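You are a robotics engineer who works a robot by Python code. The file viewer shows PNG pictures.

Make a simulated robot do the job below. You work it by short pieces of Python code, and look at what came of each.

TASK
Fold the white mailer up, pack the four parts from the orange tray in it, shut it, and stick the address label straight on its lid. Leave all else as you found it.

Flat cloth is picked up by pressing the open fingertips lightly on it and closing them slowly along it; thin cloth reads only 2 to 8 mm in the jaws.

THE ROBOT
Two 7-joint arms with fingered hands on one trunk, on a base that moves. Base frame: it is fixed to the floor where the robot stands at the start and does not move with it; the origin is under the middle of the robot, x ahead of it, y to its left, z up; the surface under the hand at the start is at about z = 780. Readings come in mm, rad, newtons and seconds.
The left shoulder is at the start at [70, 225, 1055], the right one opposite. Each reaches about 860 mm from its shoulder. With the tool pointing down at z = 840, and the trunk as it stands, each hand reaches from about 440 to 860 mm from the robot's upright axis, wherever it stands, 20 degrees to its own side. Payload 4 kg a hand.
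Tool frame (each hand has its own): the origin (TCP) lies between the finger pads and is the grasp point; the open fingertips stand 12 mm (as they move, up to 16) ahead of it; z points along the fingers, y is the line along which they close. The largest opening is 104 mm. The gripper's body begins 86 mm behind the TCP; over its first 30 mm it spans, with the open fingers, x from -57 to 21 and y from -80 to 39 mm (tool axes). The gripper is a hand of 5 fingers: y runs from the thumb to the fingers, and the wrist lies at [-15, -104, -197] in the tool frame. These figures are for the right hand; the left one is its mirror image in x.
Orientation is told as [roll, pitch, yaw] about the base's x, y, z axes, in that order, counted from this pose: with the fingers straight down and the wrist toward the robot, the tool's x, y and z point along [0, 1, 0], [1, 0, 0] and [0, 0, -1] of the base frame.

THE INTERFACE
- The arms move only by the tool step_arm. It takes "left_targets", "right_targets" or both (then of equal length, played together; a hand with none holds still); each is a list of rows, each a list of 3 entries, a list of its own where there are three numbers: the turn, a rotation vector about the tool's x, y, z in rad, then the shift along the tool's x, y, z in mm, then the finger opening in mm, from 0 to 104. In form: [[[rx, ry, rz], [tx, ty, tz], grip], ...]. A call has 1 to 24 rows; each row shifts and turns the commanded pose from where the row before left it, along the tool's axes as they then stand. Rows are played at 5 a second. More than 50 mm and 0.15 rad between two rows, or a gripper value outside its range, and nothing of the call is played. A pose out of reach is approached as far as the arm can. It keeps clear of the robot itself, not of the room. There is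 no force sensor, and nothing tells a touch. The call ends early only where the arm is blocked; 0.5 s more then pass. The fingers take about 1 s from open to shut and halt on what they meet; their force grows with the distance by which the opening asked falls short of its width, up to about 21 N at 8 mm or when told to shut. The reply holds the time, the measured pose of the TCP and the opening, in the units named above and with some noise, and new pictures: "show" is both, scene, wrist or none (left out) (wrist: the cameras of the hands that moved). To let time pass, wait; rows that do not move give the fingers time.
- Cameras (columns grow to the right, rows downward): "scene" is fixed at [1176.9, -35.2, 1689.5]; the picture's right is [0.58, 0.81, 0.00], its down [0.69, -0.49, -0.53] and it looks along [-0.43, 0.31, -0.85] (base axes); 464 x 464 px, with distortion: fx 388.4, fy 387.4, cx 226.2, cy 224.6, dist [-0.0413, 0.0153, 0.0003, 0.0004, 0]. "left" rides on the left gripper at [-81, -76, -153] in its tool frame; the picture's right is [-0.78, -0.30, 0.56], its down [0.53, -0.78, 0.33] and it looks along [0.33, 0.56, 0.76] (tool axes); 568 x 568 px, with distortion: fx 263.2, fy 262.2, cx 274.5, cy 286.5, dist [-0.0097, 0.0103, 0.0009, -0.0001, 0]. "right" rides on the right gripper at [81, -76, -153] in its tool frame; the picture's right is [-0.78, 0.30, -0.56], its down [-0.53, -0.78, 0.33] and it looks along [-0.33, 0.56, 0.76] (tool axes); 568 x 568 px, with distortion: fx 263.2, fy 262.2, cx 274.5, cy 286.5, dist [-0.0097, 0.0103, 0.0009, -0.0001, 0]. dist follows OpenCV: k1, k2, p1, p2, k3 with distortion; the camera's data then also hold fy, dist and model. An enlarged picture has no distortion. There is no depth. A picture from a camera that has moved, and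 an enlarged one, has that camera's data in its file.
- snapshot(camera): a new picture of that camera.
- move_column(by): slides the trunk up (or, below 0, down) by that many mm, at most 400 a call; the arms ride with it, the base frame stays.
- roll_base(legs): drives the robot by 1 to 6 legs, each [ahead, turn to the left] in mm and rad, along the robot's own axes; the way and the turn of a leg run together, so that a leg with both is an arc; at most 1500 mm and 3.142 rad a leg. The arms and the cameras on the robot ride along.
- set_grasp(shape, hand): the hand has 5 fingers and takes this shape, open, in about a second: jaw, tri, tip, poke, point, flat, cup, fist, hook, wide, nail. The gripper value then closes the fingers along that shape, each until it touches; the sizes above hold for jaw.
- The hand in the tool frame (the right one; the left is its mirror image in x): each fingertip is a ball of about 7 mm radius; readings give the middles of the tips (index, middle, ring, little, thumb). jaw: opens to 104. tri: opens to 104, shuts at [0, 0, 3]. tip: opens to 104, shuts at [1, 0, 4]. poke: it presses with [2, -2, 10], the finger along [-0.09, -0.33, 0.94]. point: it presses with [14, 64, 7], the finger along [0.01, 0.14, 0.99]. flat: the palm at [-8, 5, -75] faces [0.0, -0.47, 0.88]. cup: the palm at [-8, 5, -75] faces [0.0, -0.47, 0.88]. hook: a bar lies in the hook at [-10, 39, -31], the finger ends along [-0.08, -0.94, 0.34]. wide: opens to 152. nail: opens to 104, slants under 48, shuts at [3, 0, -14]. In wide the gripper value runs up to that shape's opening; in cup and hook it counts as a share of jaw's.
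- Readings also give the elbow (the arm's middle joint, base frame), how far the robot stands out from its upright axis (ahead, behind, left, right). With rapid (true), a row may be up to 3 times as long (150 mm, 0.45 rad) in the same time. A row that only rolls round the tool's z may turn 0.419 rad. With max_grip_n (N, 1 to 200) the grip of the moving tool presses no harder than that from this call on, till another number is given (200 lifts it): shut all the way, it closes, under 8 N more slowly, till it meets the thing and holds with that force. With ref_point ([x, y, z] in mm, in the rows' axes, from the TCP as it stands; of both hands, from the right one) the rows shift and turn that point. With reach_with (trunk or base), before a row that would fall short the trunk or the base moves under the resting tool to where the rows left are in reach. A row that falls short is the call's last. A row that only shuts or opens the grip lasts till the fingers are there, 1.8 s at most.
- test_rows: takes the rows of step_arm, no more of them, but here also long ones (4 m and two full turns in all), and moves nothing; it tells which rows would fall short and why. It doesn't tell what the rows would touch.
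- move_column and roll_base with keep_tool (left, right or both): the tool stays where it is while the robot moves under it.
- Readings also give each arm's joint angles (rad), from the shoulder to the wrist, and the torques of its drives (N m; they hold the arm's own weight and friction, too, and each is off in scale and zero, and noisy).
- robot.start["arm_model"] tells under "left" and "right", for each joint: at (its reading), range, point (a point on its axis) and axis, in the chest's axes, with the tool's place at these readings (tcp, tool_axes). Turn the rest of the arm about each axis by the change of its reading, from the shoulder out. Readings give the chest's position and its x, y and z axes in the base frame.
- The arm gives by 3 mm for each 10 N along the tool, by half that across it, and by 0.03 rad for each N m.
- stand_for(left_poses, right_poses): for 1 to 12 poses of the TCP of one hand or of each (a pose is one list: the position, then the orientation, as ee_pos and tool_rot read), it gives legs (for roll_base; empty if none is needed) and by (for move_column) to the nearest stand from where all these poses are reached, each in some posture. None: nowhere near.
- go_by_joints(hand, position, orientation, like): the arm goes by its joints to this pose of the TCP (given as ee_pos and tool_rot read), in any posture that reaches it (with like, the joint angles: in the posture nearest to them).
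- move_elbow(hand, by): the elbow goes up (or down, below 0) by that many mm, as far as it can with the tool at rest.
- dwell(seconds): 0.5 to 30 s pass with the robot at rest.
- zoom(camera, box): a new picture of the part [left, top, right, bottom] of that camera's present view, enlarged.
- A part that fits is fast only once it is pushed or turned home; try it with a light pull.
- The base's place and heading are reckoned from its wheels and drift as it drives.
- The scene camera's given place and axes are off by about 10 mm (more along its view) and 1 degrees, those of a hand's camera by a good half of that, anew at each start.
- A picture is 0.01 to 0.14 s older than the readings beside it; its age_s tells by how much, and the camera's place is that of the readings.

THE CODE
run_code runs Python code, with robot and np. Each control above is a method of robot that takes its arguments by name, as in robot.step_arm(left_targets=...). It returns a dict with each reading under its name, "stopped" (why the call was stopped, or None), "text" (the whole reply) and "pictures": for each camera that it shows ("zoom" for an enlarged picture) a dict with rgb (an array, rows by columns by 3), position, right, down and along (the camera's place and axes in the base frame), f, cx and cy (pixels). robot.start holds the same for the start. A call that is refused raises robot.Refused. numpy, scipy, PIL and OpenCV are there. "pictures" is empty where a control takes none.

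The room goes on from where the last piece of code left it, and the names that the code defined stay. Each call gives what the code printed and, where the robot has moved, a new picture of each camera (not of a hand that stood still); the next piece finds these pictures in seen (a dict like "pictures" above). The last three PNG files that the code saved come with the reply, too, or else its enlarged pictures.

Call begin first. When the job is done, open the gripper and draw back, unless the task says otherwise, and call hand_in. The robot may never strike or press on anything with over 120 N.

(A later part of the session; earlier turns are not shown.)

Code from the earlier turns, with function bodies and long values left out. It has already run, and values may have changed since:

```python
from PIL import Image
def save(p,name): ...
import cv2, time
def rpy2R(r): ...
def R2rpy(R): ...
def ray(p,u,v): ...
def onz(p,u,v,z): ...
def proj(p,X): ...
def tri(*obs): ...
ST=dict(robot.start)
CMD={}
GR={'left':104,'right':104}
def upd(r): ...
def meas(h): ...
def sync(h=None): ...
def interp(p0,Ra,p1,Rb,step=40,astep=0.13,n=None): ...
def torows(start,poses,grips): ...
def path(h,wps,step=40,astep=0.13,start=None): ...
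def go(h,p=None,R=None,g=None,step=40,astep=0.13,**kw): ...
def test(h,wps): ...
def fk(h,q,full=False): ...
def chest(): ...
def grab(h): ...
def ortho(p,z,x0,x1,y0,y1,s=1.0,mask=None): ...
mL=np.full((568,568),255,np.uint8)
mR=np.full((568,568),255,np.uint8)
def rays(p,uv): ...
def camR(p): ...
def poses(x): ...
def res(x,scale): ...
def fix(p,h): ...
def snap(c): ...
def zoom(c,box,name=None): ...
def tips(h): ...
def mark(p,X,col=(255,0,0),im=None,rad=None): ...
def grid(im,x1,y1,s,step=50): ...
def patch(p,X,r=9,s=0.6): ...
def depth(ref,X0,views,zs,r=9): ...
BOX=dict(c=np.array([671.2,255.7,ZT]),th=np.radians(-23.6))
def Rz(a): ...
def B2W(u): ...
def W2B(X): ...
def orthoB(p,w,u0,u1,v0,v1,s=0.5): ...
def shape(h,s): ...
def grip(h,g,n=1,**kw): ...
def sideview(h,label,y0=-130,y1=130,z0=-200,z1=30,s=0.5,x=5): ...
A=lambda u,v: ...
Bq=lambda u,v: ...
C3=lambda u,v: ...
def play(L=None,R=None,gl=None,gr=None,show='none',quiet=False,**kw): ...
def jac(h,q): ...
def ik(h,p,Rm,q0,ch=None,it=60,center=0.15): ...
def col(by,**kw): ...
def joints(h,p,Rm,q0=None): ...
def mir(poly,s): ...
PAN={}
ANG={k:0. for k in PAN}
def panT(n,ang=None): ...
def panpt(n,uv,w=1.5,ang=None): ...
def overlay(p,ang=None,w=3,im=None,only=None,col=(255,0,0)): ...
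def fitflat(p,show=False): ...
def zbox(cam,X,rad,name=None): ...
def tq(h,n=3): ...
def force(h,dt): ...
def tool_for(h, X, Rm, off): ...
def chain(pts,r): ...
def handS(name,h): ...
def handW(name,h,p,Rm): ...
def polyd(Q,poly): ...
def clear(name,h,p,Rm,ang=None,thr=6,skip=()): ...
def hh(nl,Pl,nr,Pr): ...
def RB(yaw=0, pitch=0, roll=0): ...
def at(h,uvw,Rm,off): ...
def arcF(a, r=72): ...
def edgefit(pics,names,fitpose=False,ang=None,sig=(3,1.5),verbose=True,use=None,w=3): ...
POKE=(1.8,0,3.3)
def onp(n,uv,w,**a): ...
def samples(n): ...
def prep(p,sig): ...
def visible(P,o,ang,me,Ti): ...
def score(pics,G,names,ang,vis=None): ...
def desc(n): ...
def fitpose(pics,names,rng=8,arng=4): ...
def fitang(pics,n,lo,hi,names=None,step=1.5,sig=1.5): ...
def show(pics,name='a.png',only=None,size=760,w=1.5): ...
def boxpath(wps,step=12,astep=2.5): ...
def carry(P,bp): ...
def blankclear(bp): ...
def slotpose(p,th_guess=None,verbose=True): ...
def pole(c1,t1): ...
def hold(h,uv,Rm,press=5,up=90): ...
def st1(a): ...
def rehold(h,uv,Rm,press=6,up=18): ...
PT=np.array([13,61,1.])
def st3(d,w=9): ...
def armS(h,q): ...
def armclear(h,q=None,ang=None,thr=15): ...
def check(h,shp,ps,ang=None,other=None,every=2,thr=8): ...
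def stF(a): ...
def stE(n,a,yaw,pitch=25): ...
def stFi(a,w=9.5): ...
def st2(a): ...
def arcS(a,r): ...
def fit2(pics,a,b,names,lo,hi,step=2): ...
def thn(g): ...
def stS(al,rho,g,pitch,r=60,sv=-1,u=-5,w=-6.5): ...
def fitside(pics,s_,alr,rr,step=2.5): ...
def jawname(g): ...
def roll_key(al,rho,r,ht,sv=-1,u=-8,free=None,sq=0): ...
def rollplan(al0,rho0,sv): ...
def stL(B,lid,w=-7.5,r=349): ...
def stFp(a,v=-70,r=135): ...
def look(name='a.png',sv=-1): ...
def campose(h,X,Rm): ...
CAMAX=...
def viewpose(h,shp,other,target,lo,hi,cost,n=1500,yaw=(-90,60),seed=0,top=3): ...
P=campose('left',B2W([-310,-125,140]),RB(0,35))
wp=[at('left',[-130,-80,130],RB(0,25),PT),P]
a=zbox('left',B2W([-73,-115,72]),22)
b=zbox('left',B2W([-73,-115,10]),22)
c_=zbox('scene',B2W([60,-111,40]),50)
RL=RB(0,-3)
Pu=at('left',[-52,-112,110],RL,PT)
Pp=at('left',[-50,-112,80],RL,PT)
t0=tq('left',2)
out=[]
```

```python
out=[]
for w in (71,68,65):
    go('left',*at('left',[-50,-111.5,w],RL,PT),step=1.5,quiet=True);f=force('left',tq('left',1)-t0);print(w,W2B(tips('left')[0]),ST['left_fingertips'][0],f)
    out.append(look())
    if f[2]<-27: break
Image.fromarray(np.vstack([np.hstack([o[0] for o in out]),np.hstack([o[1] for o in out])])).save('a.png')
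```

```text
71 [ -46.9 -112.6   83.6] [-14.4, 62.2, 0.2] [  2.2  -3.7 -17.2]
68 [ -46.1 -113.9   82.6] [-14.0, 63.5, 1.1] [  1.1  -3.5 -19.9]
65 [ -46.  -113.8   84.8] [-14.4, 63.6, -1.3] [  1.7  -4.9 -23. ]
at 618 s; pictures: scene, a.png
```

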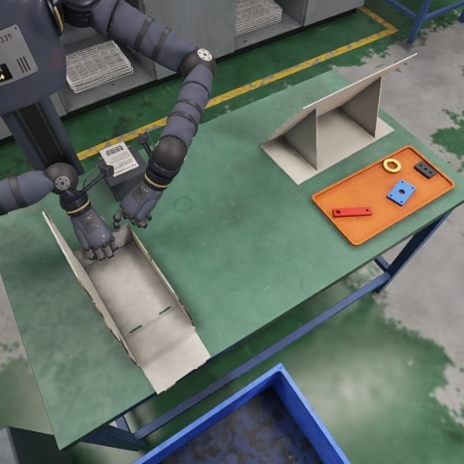

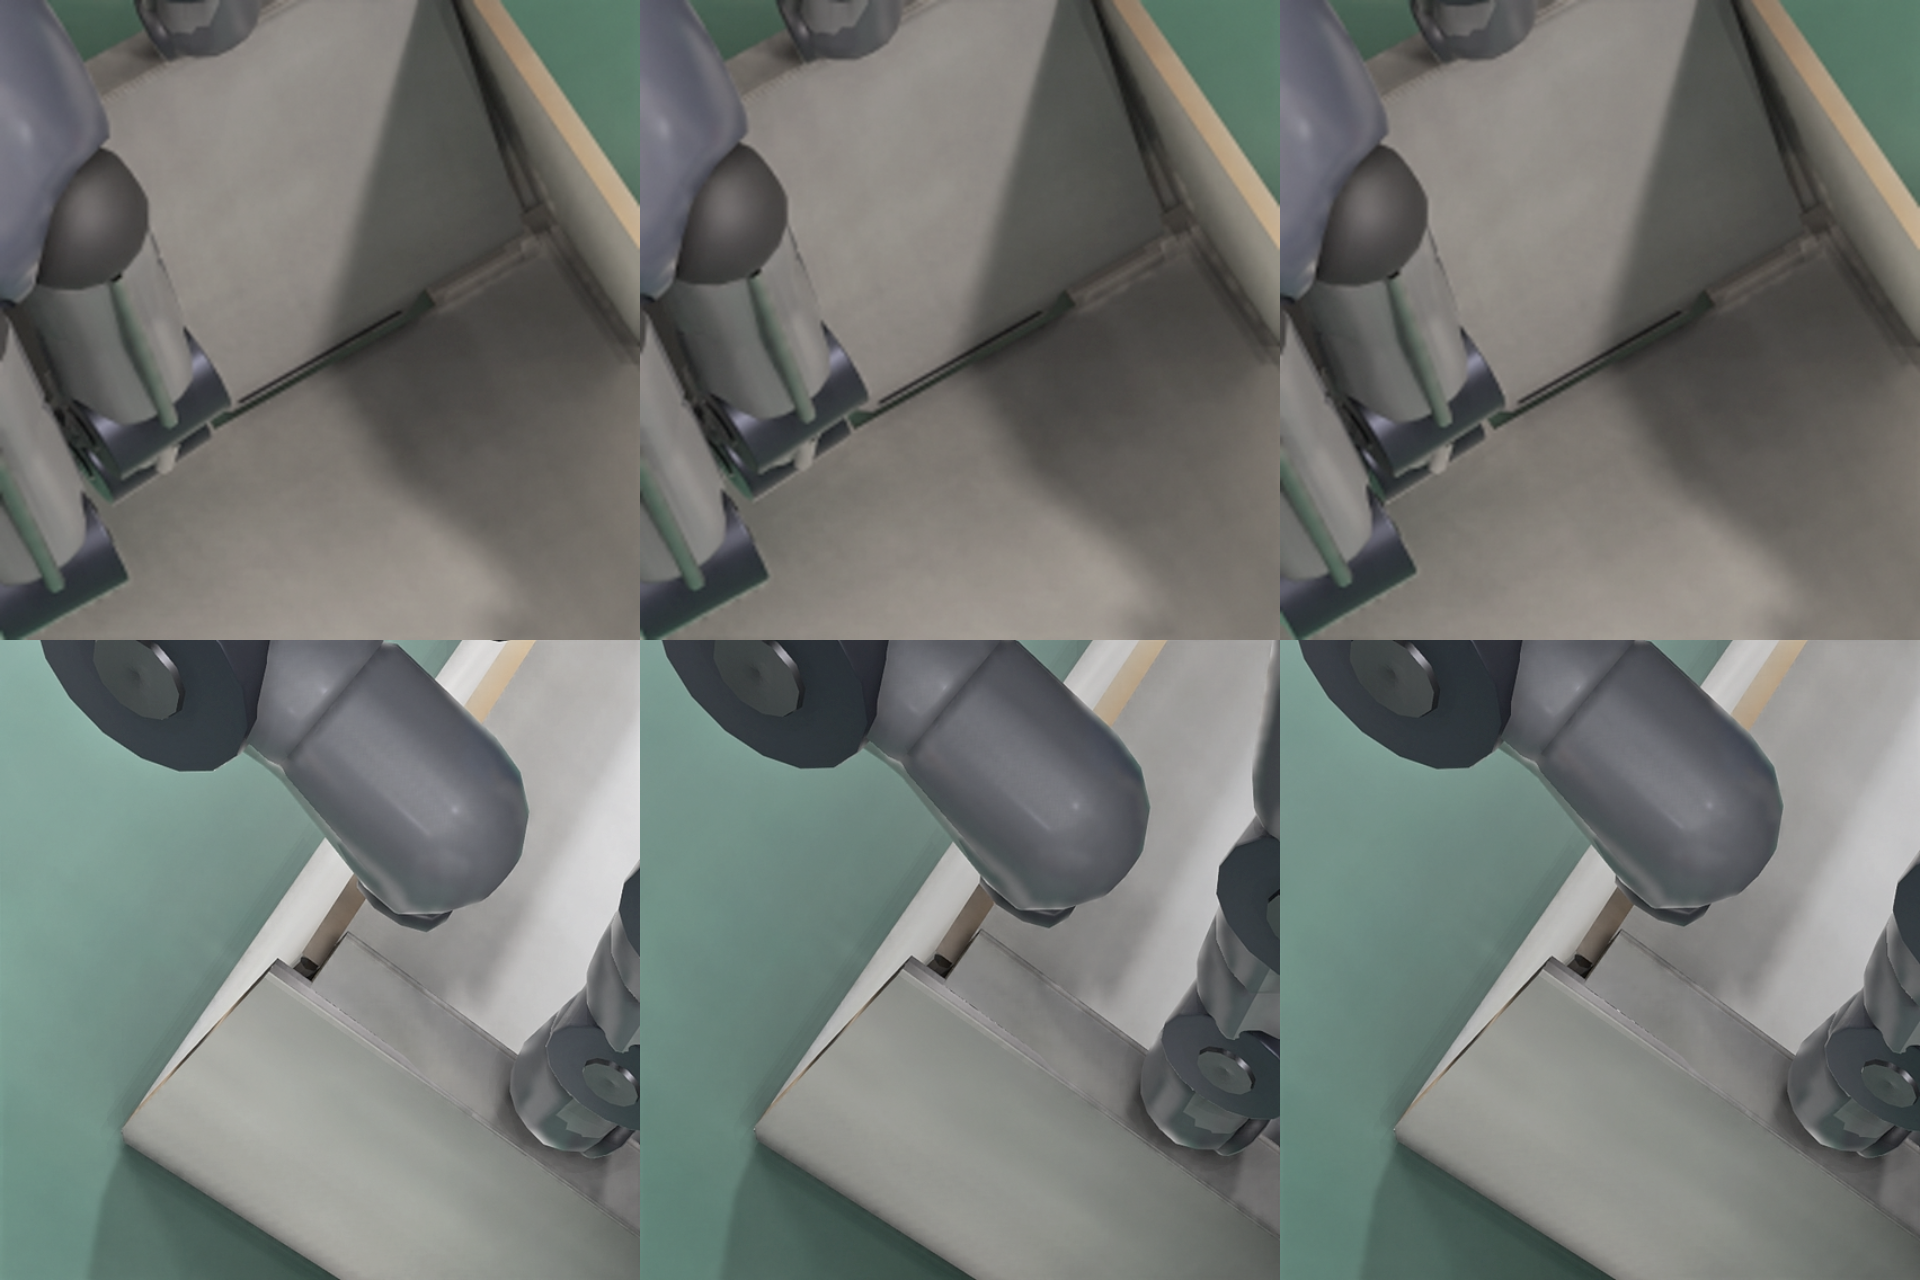

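```python
import inspect
print(ANG); print(BOX)
look(-1)
```

```text
{'base': 0.0, 'F': 91, 'B': 91, 'lid': 0, 'tuck': 0, 'eFL': 0.0, 'eBL': 0.0, 'oL': 0.0, 'sL': 0.0, 'iL': 0.0, 'dL': 0.0, 'eFR': 90, 'eBR': 90, 'oR': 90, 'sR': 75, 'iR': 105, 'dR': 0.0}
{'c': array([703.5,  -8.2, 780. ]), 'th': np.float64(-1.544491386130616)}
at 618 s; pictures: 839_zoom.png, 841_zoom.png
```

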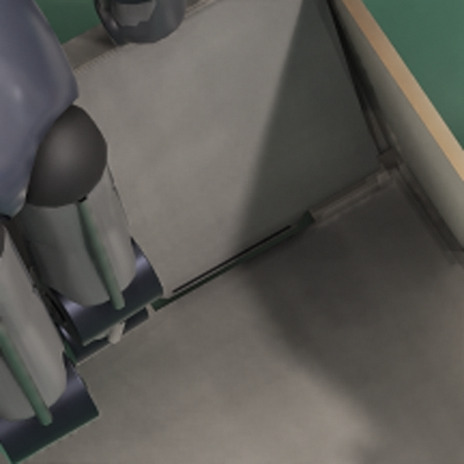

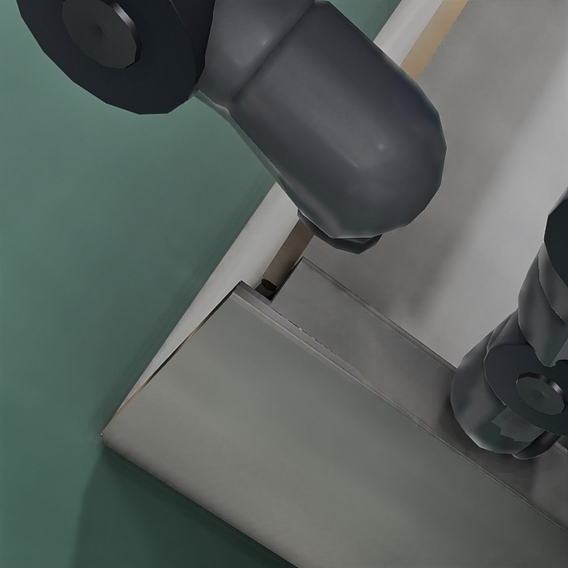

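```python
from PIL import Image
a=snap('scene');b=snap('left');c=snap('right')
z=zbox('scene',B2W([0,0,30]),230)
def rs(p,n=700): return cv2.resize(p['rgb'],(n,n),interpolation=cv2.INTER_CUBIC)
Image.fromarray(np.hstack([rs(a),rs(z)])).save('a.png')
Image.fromarray(np.hstack([rs(b),rs(c)])).save('b.png')
print(tips('right'));print(W2B(np.array(tips('right'))) if True else '')
print(tips('left'))
print(ST['right_grip_width'],GR)
```

```text
[[597.5   3.3 805.8]
 [598.3 -11.5 805.8]
 [598.5 -29.6 810.3]
 [603.1 -44.1 822.5]
 [572.4  -2.7 809.5]]
[[ -14.3 -105.6   25.8]
 [   0.5 -105.2   25.8]
 [  18.6 -105.6   30.3]
 [  33.2 -101.3   42.5]
 [  -8.9 -130.9   29.5]]
[[588.5  34.8 864.8]
 [611.4 105.1 921.3]
 [626.7 109.2 927.1]
 [638.4 109.2 931.3]
 [583.2  67.3 890.7]]
11.7 {'left': 104, 'right': 11}
at 618 s; pictures: a.png, b.png
```

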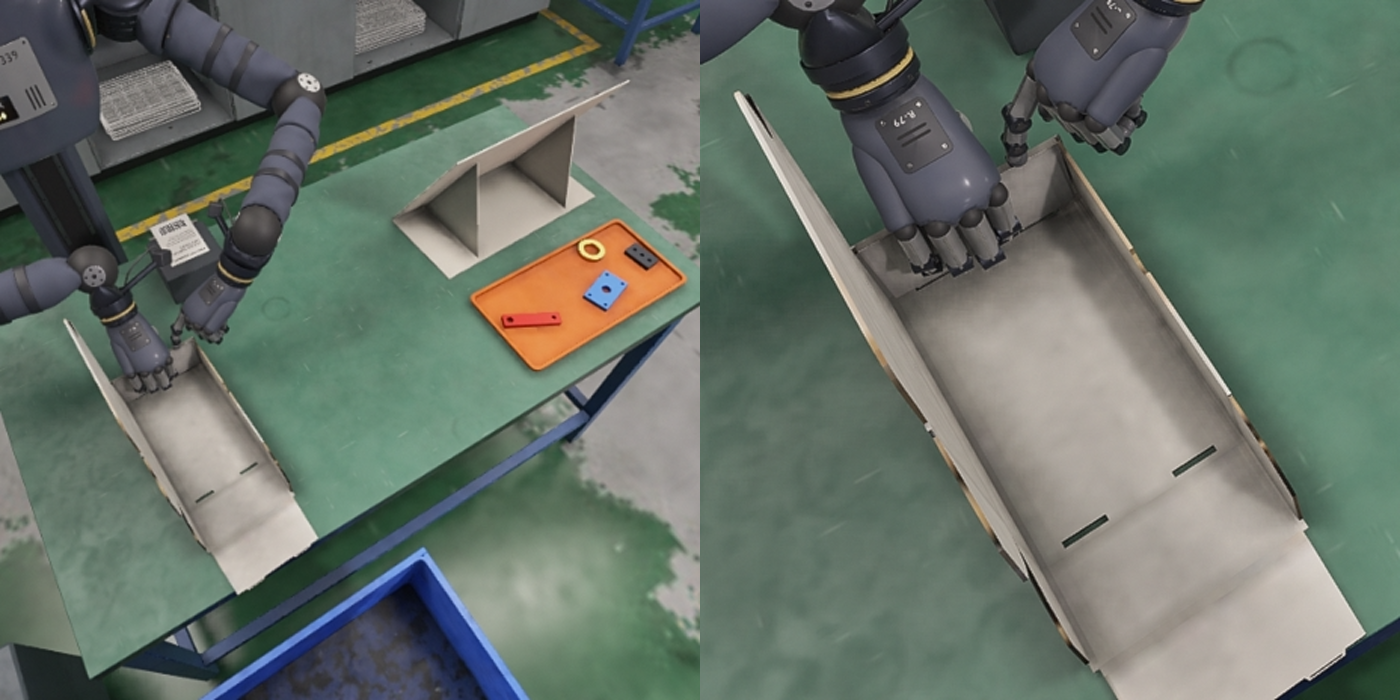

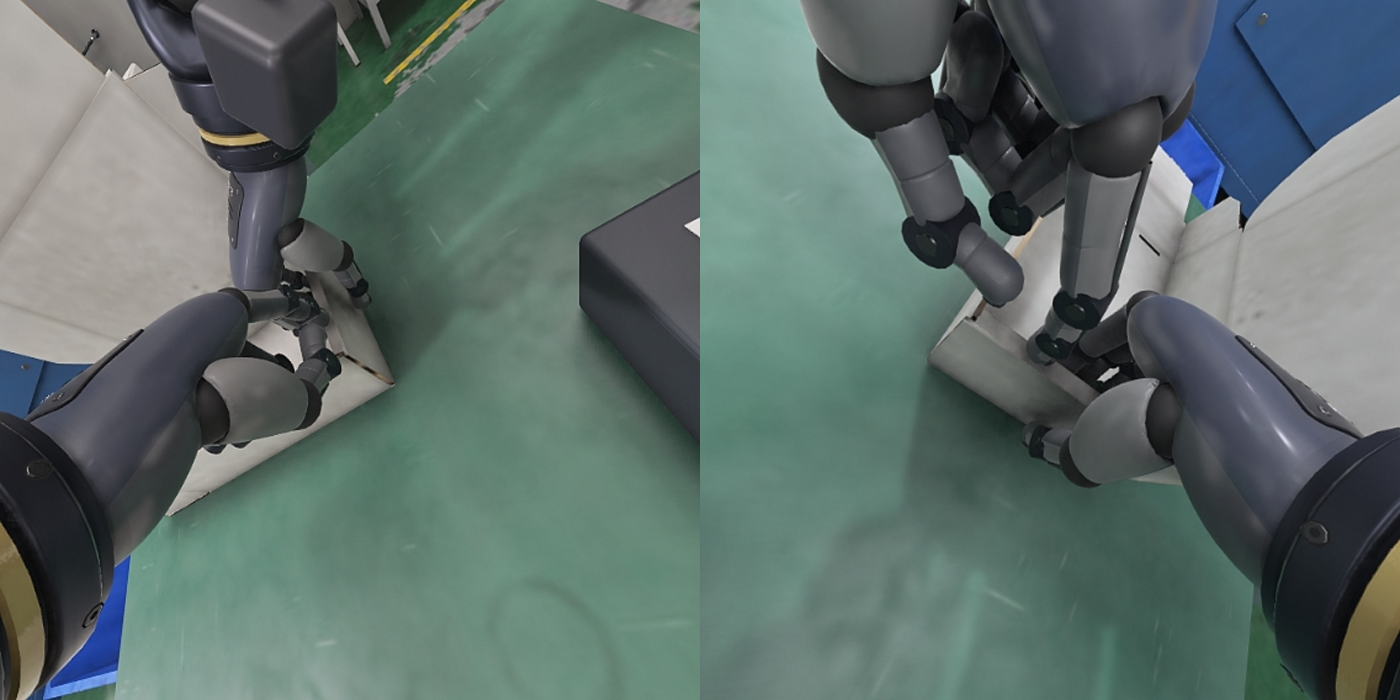

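```python
ims=[]
ims+=[look()[0]]
for g in (15,19):
    grip('right',g,2)
    ims+=[look()[0]]
zt=zbox('scene',panpt('iL',(-40,272))[0],35)
ims+=[cv2.resize(zt['rgb'],(640,640))]
Image.fromarray(np.vstack([np.hstack(ims[:2]),np.hstack(ims[2:])])).save('a.png')
print(W2B(np.array(tips('right'))))
```

```text
right pos [586.9  -4.8 812.3] err [-1.9 -1.3  2.9] aerr 0.003 grip 15.9 q [ 1.   0.4 -1.6  1.8  0.5 -1.4  1.4]
right pos [586.6  -4.2 811.1] err [-2.2 -0.7  1.7] aerr 0.004 grip 20.8 q [ 1.   0.4 -1.6  1.8  0.5 -1.4  1.4]
[[ -13.5 -101.1   25.3]
 [   3.6 -100.    24.9]
 [  19.9  -99.6   29. ]
 [  36.   -96.    41.2]
 [  -6.7 -134.7   29.9]]
at 620 s; pictures: scene, right, left, a.png
```

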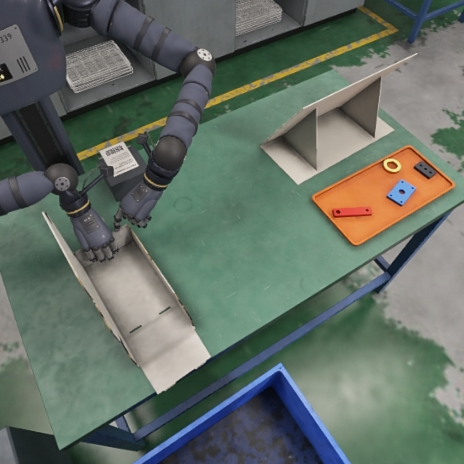

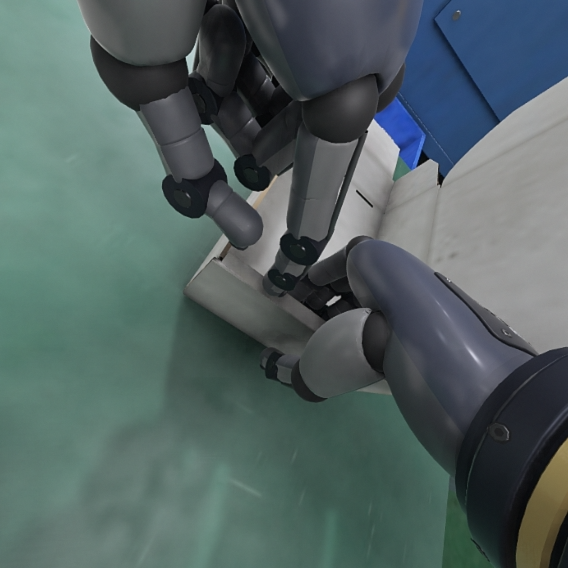

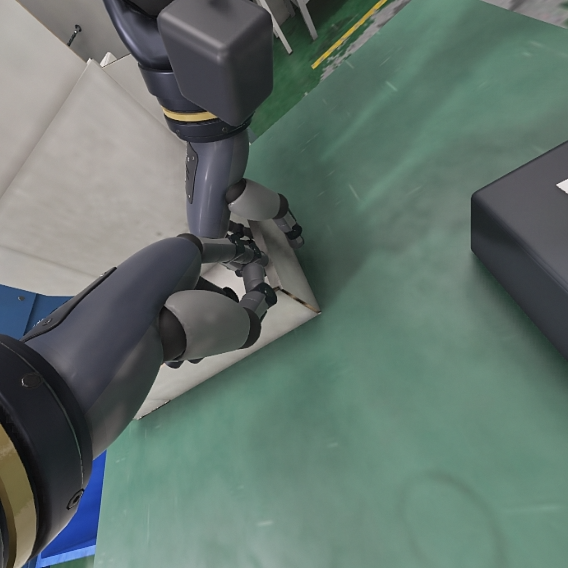

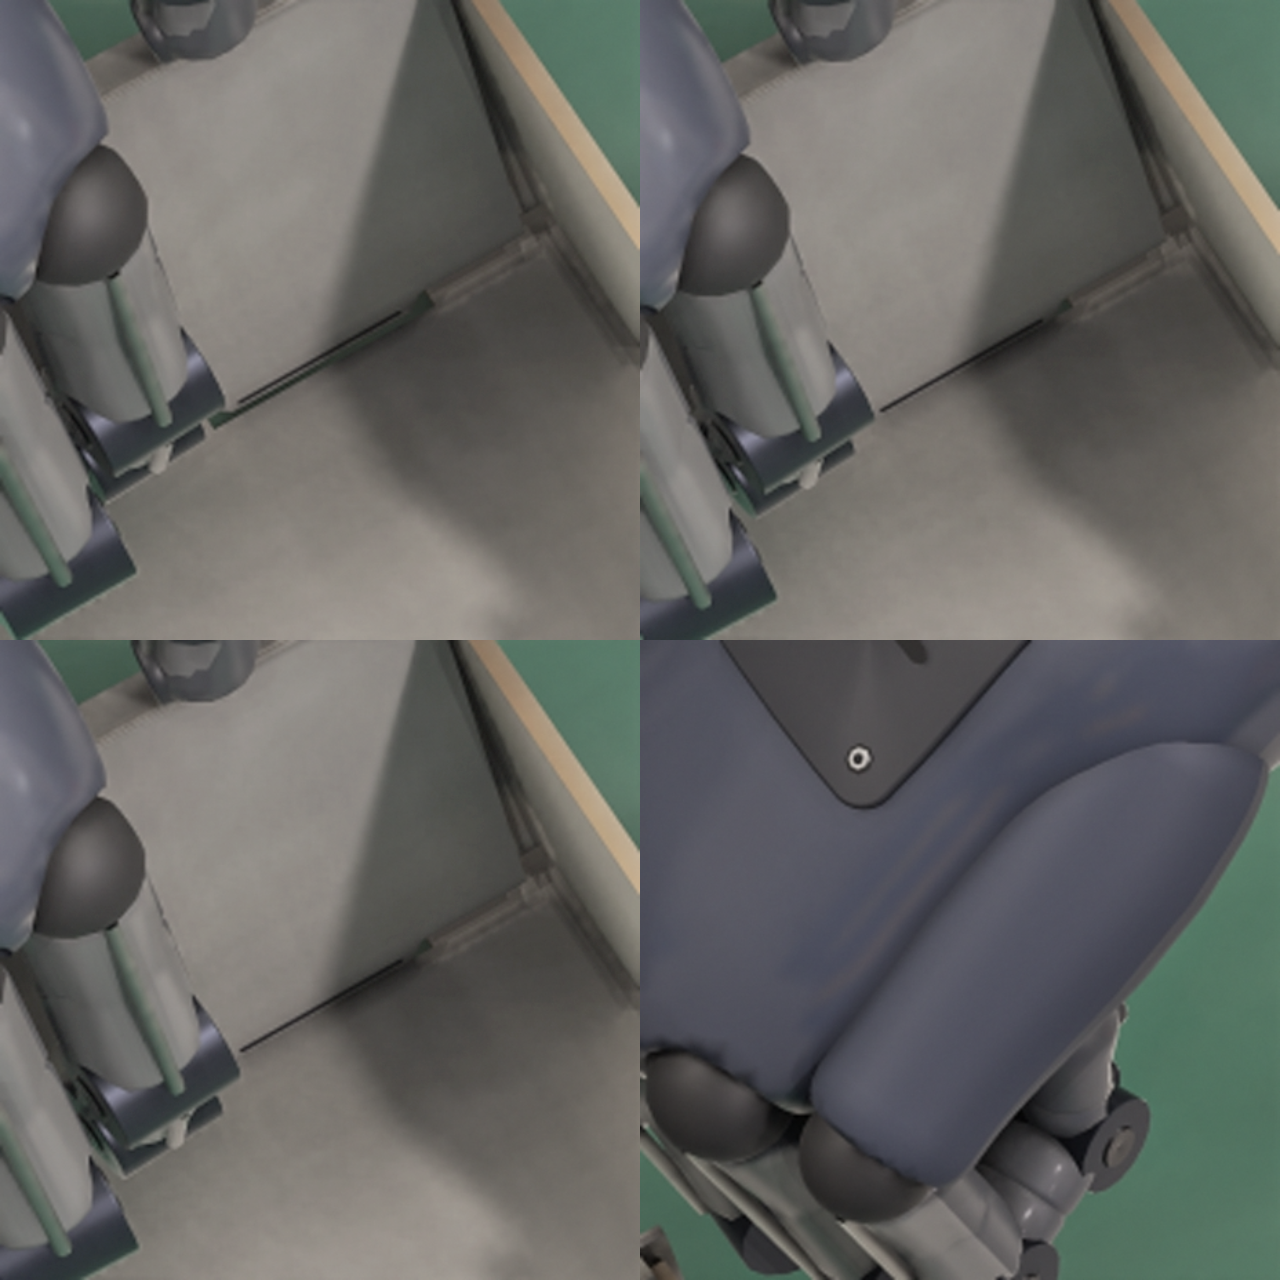

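```python
ims=[]
for g in (26,36):
    grip('right',g,2)
    ims+=look()[:1]
print(W2B(np.array(tips('left'))[0]))
ims+=look()[1:]
z=zbox('scene',B2W([45,-111,8]),40);ims+=[cv2.resize(z['rgb'],(640,640))]
Image.fromarray(np.vstack([np.hstack(ims[:2]),np.hstack(ims[2:])])).save('a.png')
print(W2B(np.array(tips('right'))))
```

```text
right pos [586.7  -4.4 811.1] err [-2.1 -0.9  1.7] aerr 0.003 grip 26.0 q [ 1.   0.4 -1.6  1.8  0.5 -1.4  1.4]
right pos [586.6  -4.  811.2] err [-2.2 -0.5  1.8] aerr 0.004 grip 36.2 q [ 1.   0.4 -1.6  1.8  0.5 -1.4  1.4]
[ -46.3 -113.3   82. ]
[[ -13.6  -92.5   24.3]
 [   3.3  -92.7   24.5]
 [  18.7  -90.2   27.6]
 [  35.1  -87.8   40. ]
 [  -5.5 -141.7   30.8]]
at 622 s; pictures: scene, right, a.png
```

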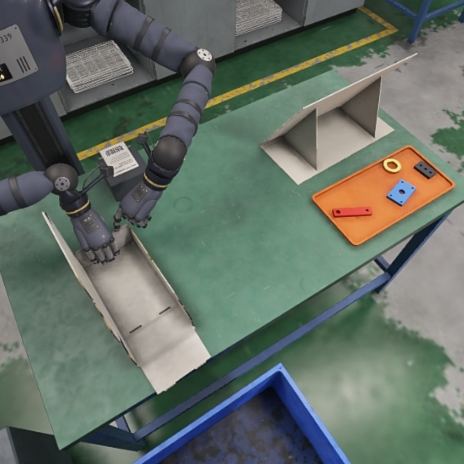

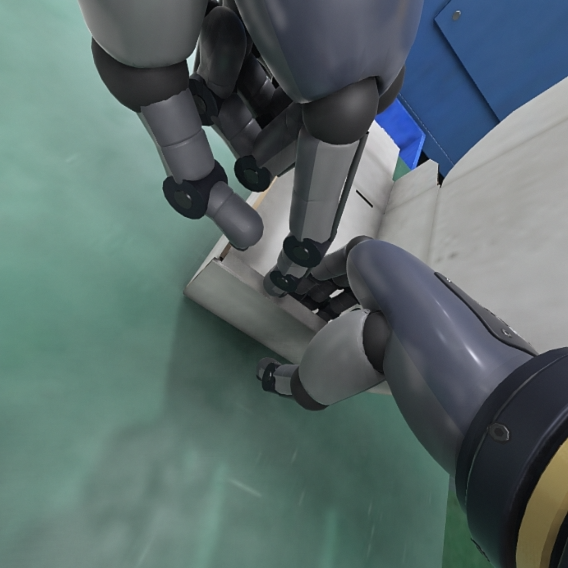

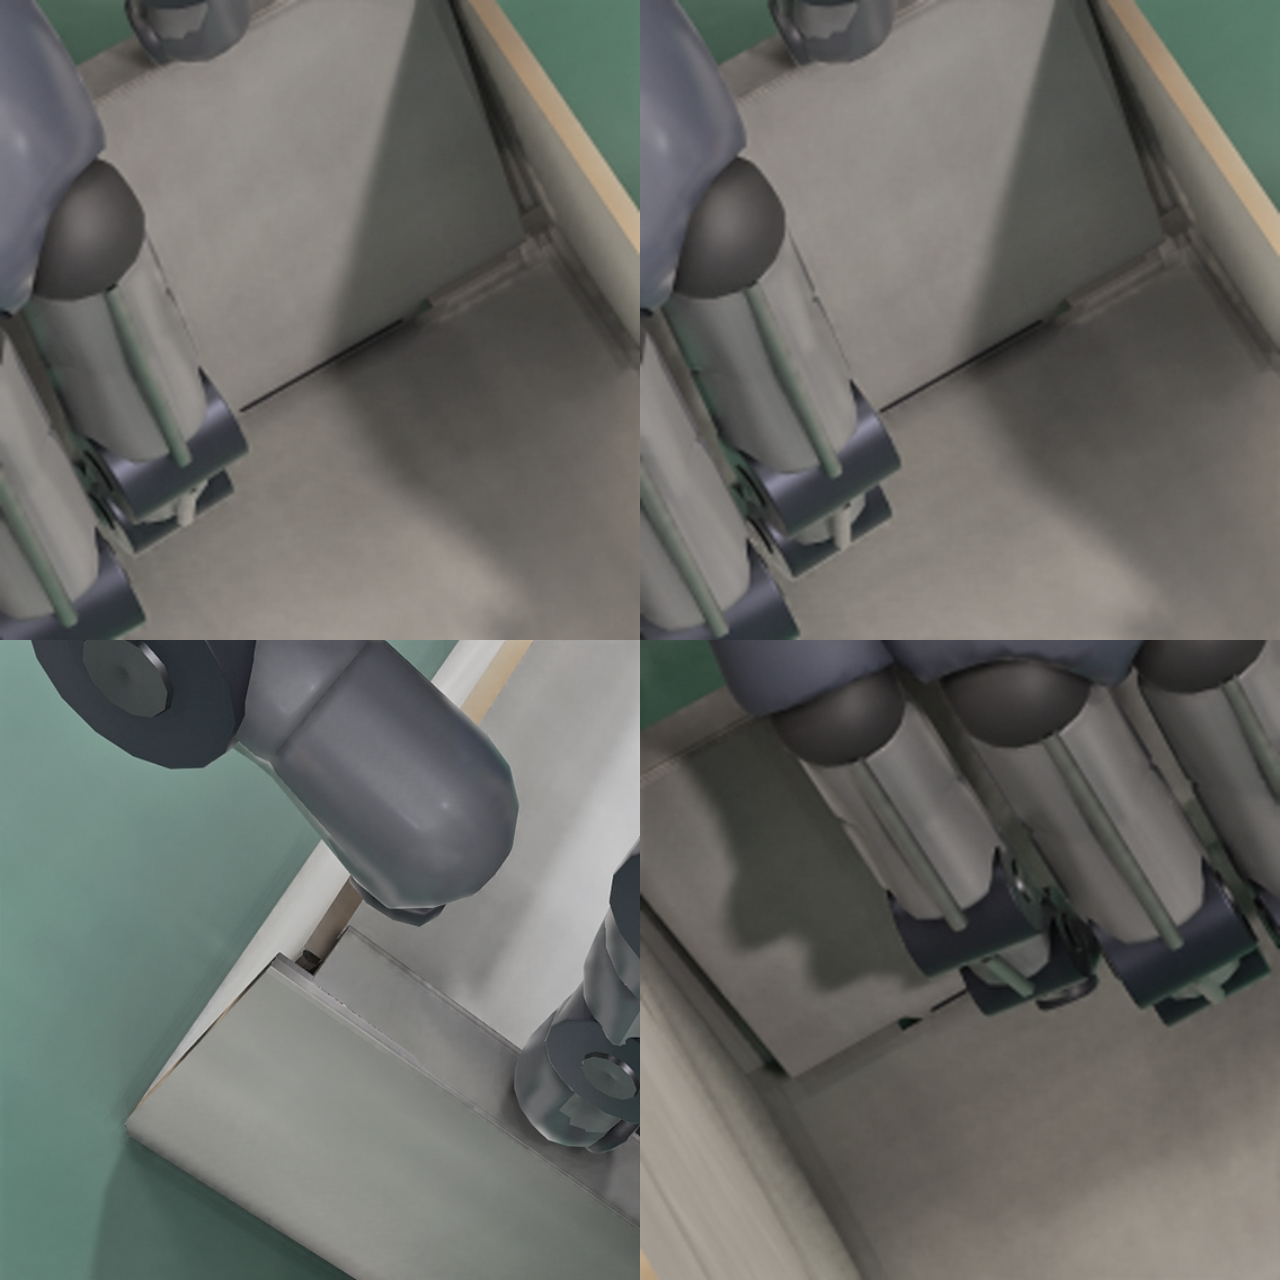

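```python
grip('right',28,2,quiet=True)
RL=RB(0,-3)
ims=[]
for w in (72,78,84,92):
    go('left',*at('left',[-50,-111.5,w],RL,PT),step=2,quiet=True)
    print(w,W2B(np.array(tips('left'))[0]),force('left',tq('left',2)-t0).round(1))
    ims+=look()[:1]
Image.fromarray(np.vstack([np.hstack(ims[:2]),np.hstack(ims[2:])])).save('a.png')
```

```text
72 [ -46.8 -112.5   83.9] [  1.6  -0.5 -14.4]
78 [ -45.6 -113.6   83.8] [ 0.4  1.8 -6.9]
84 [ -50.5 -113.1   84.1] [ 0.5 -0.6 -0.8]
92 [ -47.5 -111.5   92.4] [-0.  -1.  -0.7]
at 631 s; pictures: scene, right, left, a.png
```

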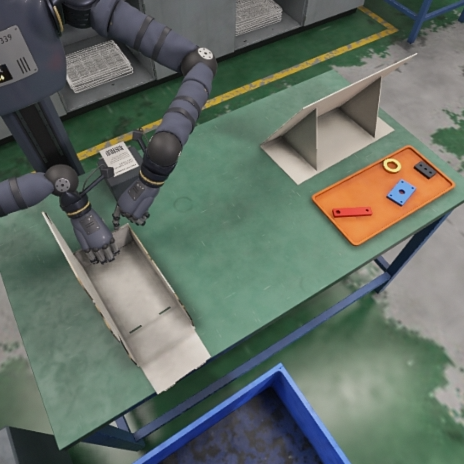

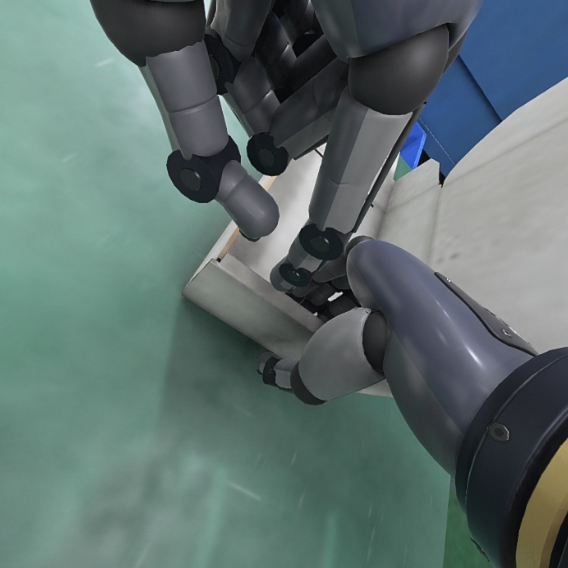

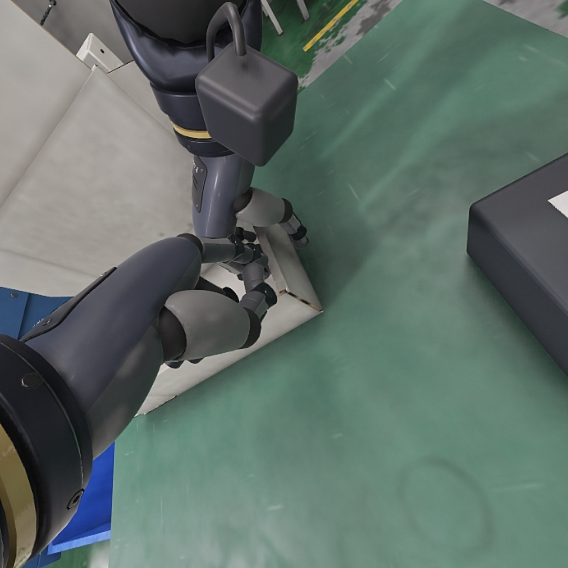

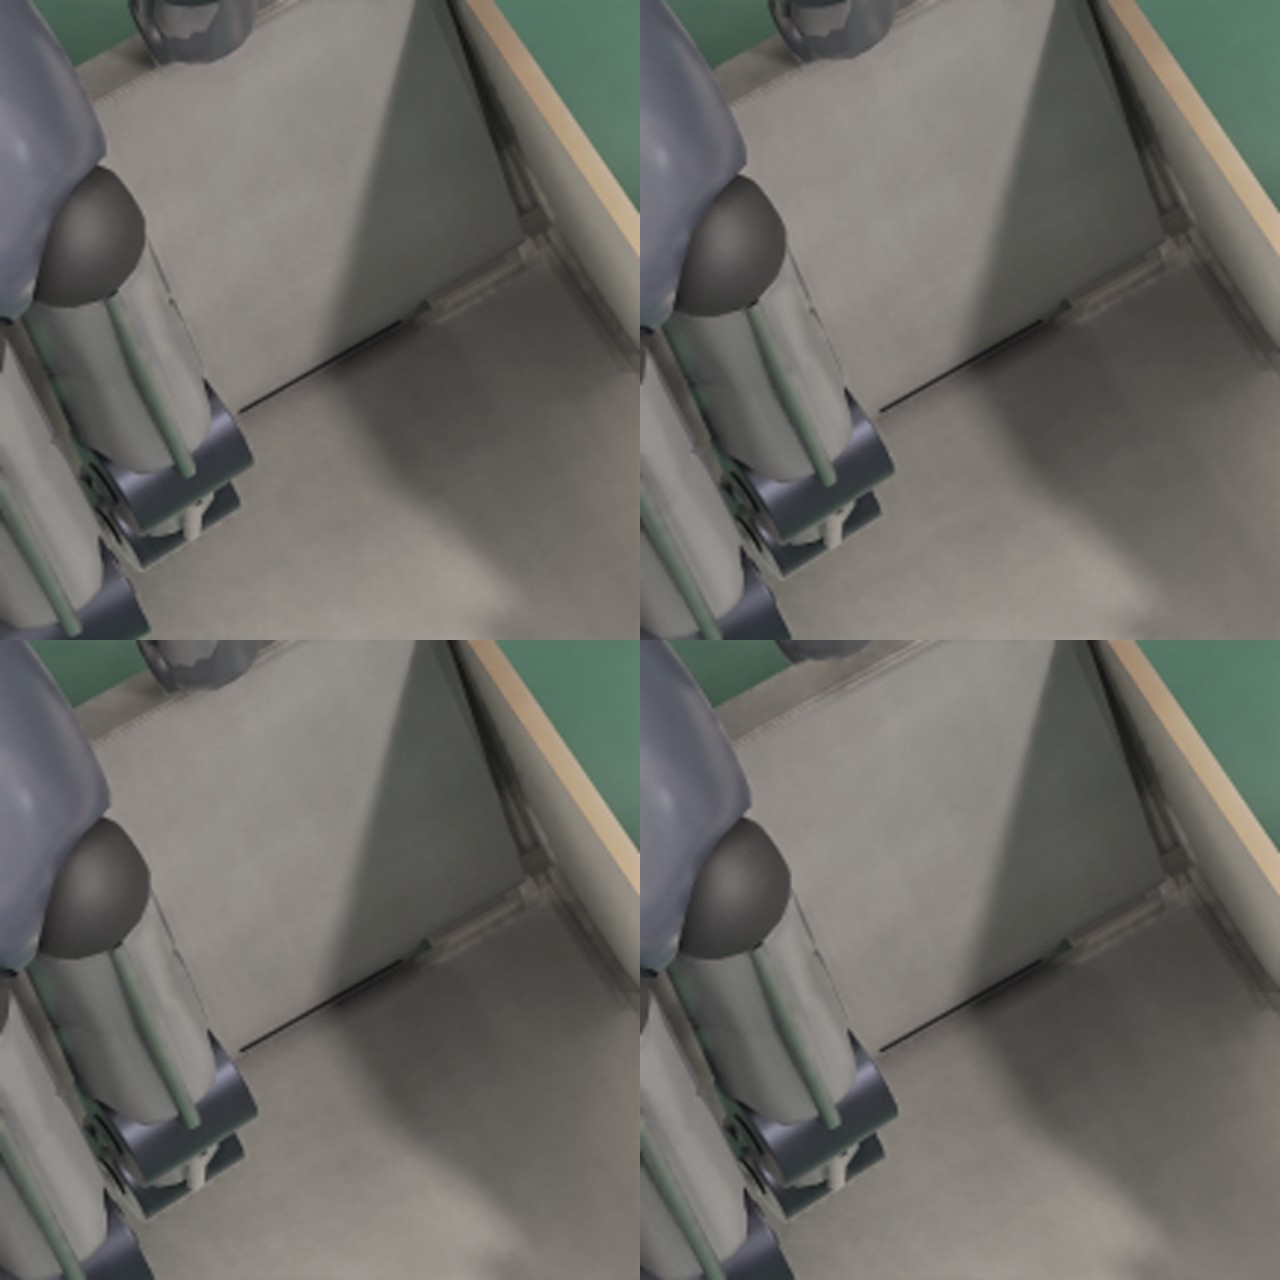

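```python
go('left',CMD['left'][0]+[0,60,70],None,quiet=True)
grip('right',50,2,quiet=True)
ims=look()[:1]
go('right',CMD['right'][0]+[0,0,75],None,step=15,quiet=True)
go('right',CMD['right'][0]+[-40,0,40],None,step=25)
for u in (-40,40):
    z=zbox('scene',B2W([u,-111,8]),40);ims+=[cv2.resize(z['rgb'],(640,640))]
z=zbox('scene',B2W([0,-111,35]),95);ims+=[cv2.resize(z['rgb'],(640,640))]
Image.fromarray(np.vstack([np.hstack(ims[:2]),np.hstack(ims[2:])])).save('a.png')
```

```text
right pos [547.7  -5.6 926. ] err [-1.1 -2.1  1.6] aerr 0.006 grip 50.1 q [ 1.2  0.4 -1.4  2.1  0.7 -1.7  1.5]
at 636 s; pictures: scene, right, left, a.png
```

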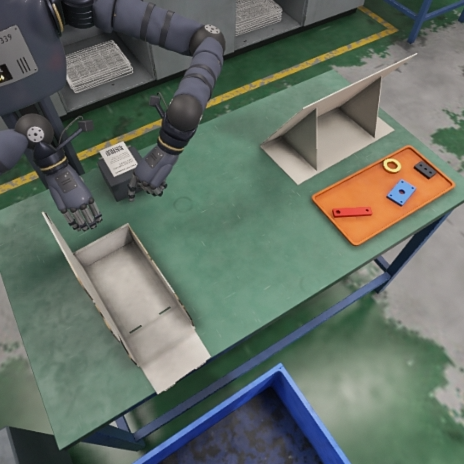

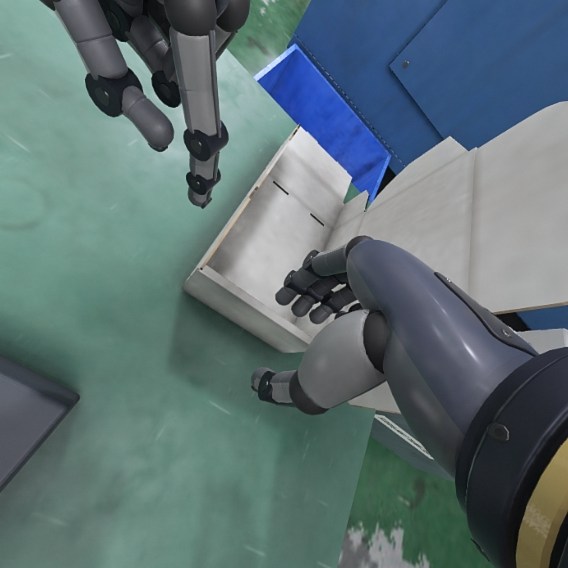

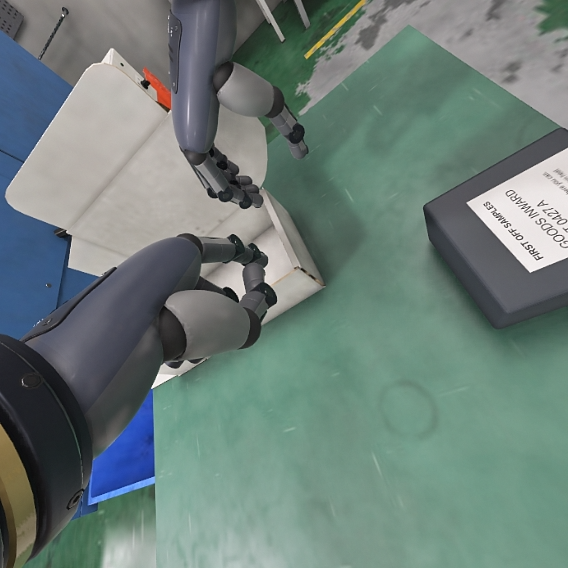

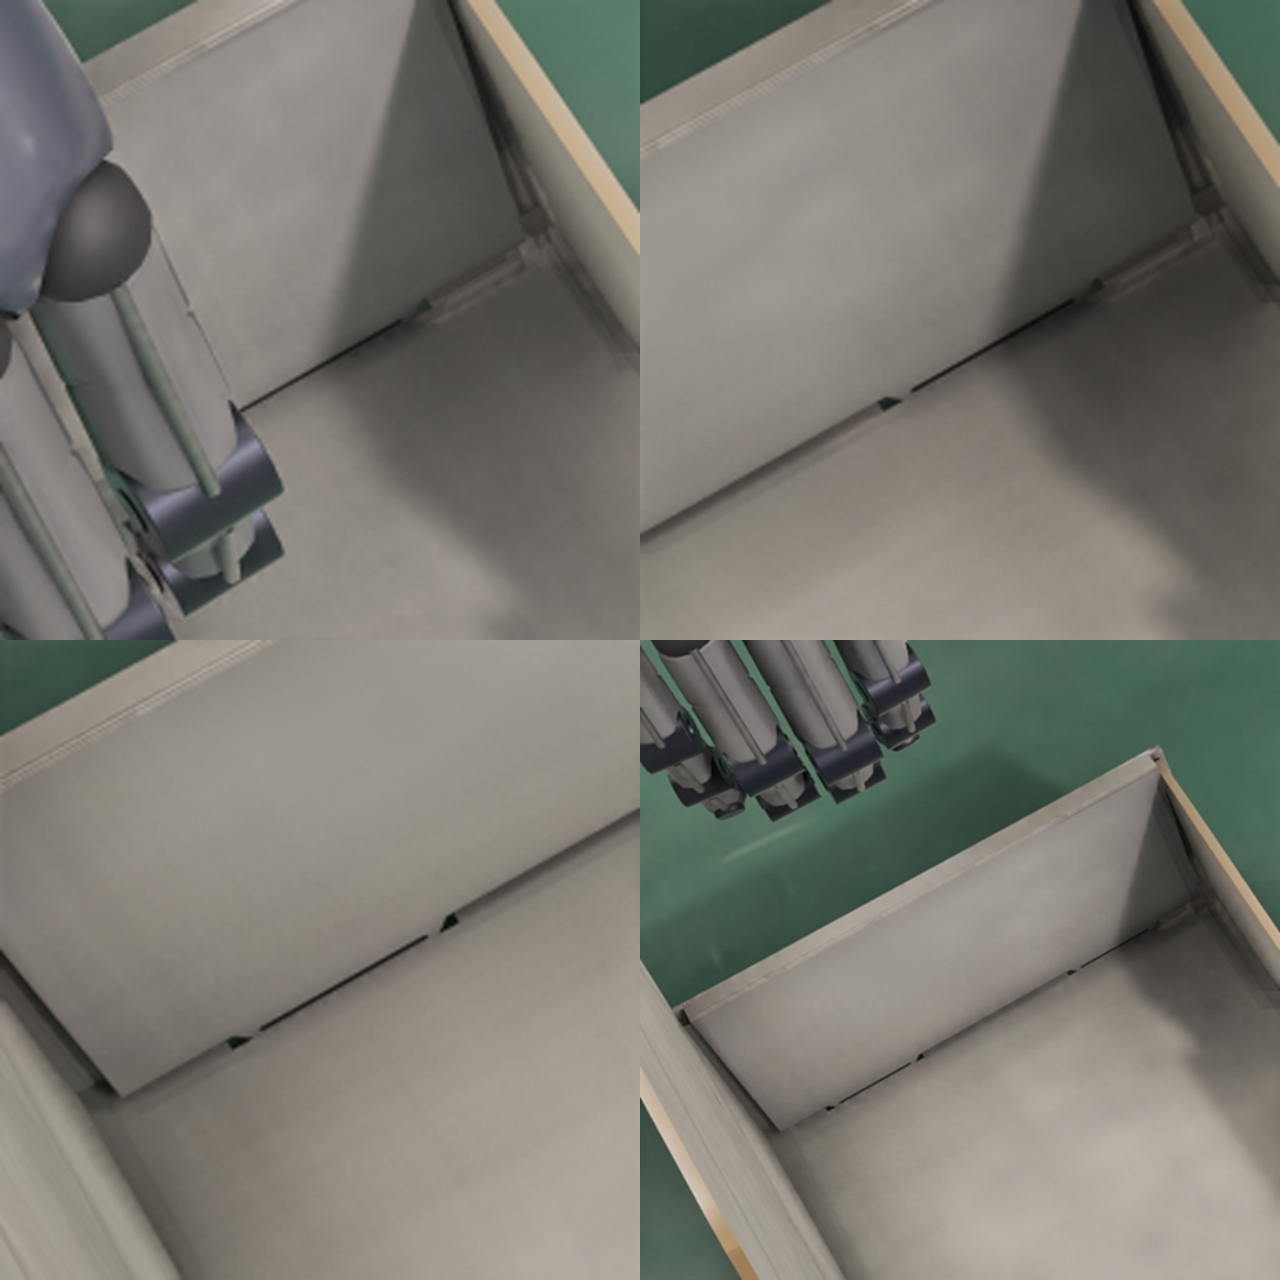

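```python
ims=[]
for X in ([-40,272,3],[40,272,3],[-40,-110,3],[40,-110,3]):
    z=zbox('scene',B2W(X),22);ims+=[(255*(cv2.resize(z['rgb'],(640,640),interpolation=cv2.INTER_CUBIC)/255.)**0.8).astype(np.uint8)]
Image.fromarray(np.vstack([np.hstack(ims[:2]),np.hstack(ims[2:])])).save('a.png')
```

```text
at 636 s; pictures: a.png
```

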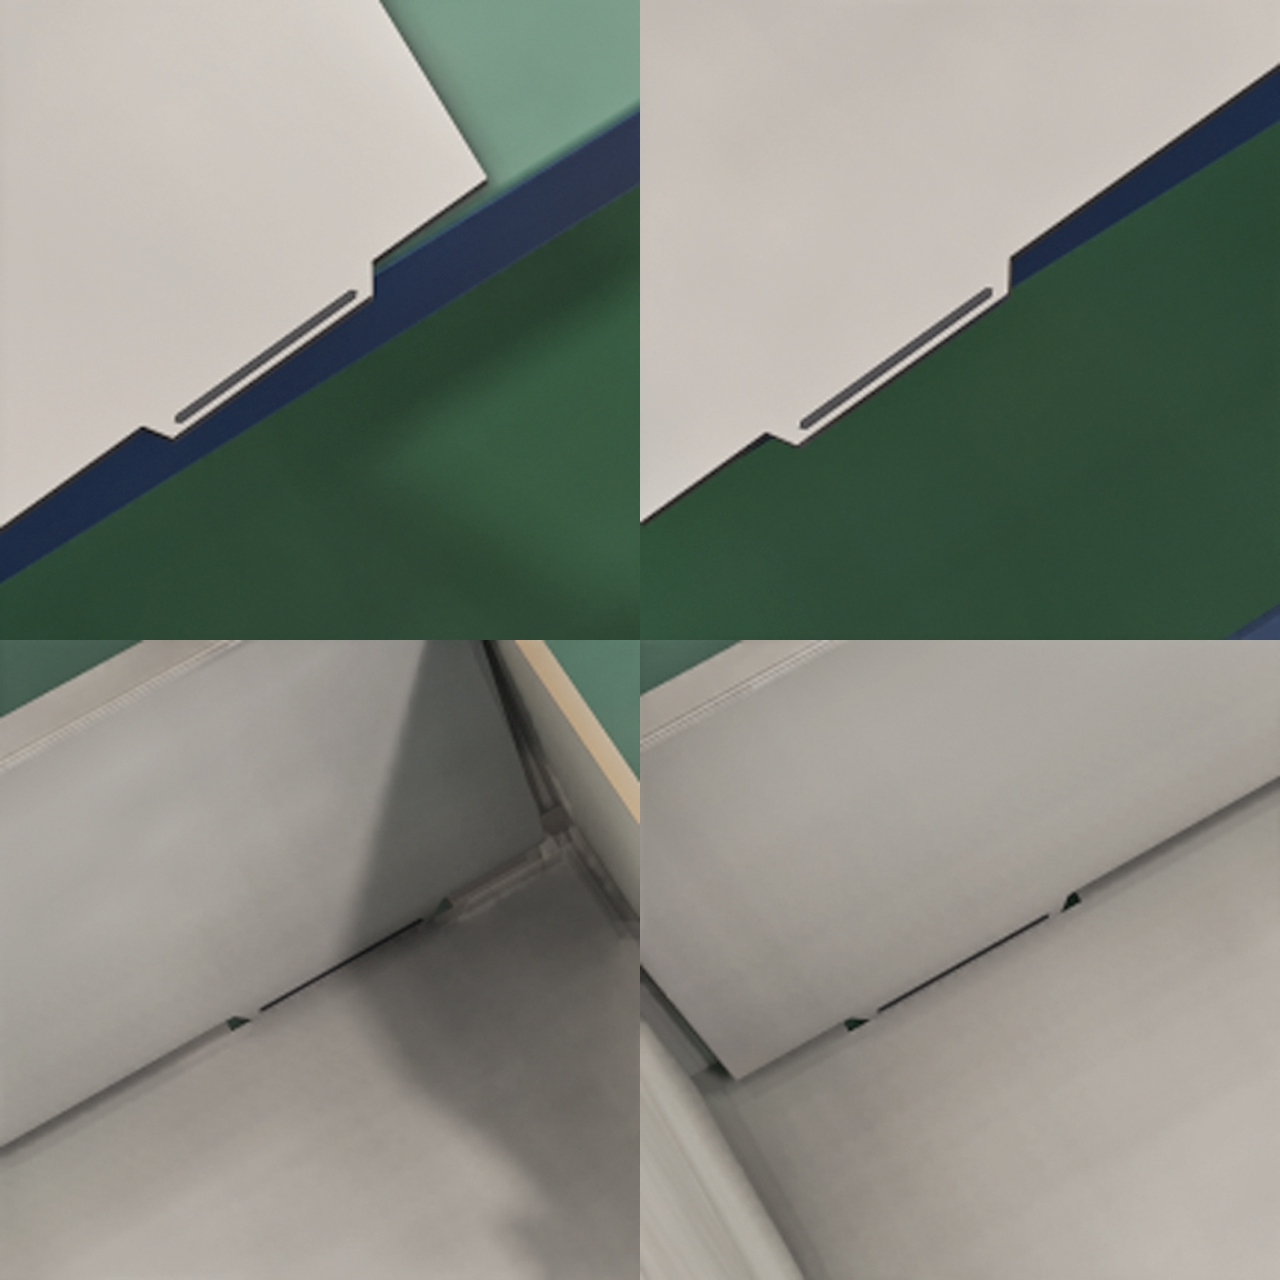

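```python
go('left',CMD['left'][0]+[0,40,20],None,quiet=True)
shape('right','poke')
RRm=RB(90,8)
P=at('right',[-10,-112,100],RRm,POKE)
print(clear('poke','right',*at('right',[-10,-112,84],RRm,POKE),thr=8))
go('right',*P,step=25)
go('right',*at('right',[-10,-112,88],RRm,POKE),step=5,quiet=True)
tr0=tq('right',3)
def tabz(u=-40,sv=-1,rad=22):
    z=zbox('scene',B2W([u,110*sv,3]),rad);return (255*(cv2.resize(z['rgb'],(640,640),interpolation=cv2.INTER_CUBIC)/255.)**0.8).astype(np.uint8)
ims=[tabz()]
for w in (78,72,66):
    go('right',*at('right',[-10,-112,w],RRm,POKE),step=2,quiet=True)
    print(w,W2B(np.array(tips('right'))[0]),force('right',tq('right',2)-tr0).round(1))
    ims+=[tabz()]
Image.fromarray(np.vstack([np.hstack(ims[:2]),np.hstack(ims[2:])])).save('a.png')
```

```text
[('index', 'sR', 2), ('index', 'iR', 2)]
right pos [589.7  -4.4 885.1] err [-1.2 -1.5  1.8] aerr 0.006 grip 0.1 q [ 1.1  0.4 -1.6  2.   0.3 -1.6  1.6]
78 [ -10.3 -112.6   84.1] [-1.1 -1.3 -5.6]
72 [  -9.4 -113.4   81.8] [ -1.4  -0.4 -15.3]
66 [  -9.9 -115.1   82.2] [ -1.1   0.4 -25.6]
at 648 s; pictures: scene, right, left, a.png
```

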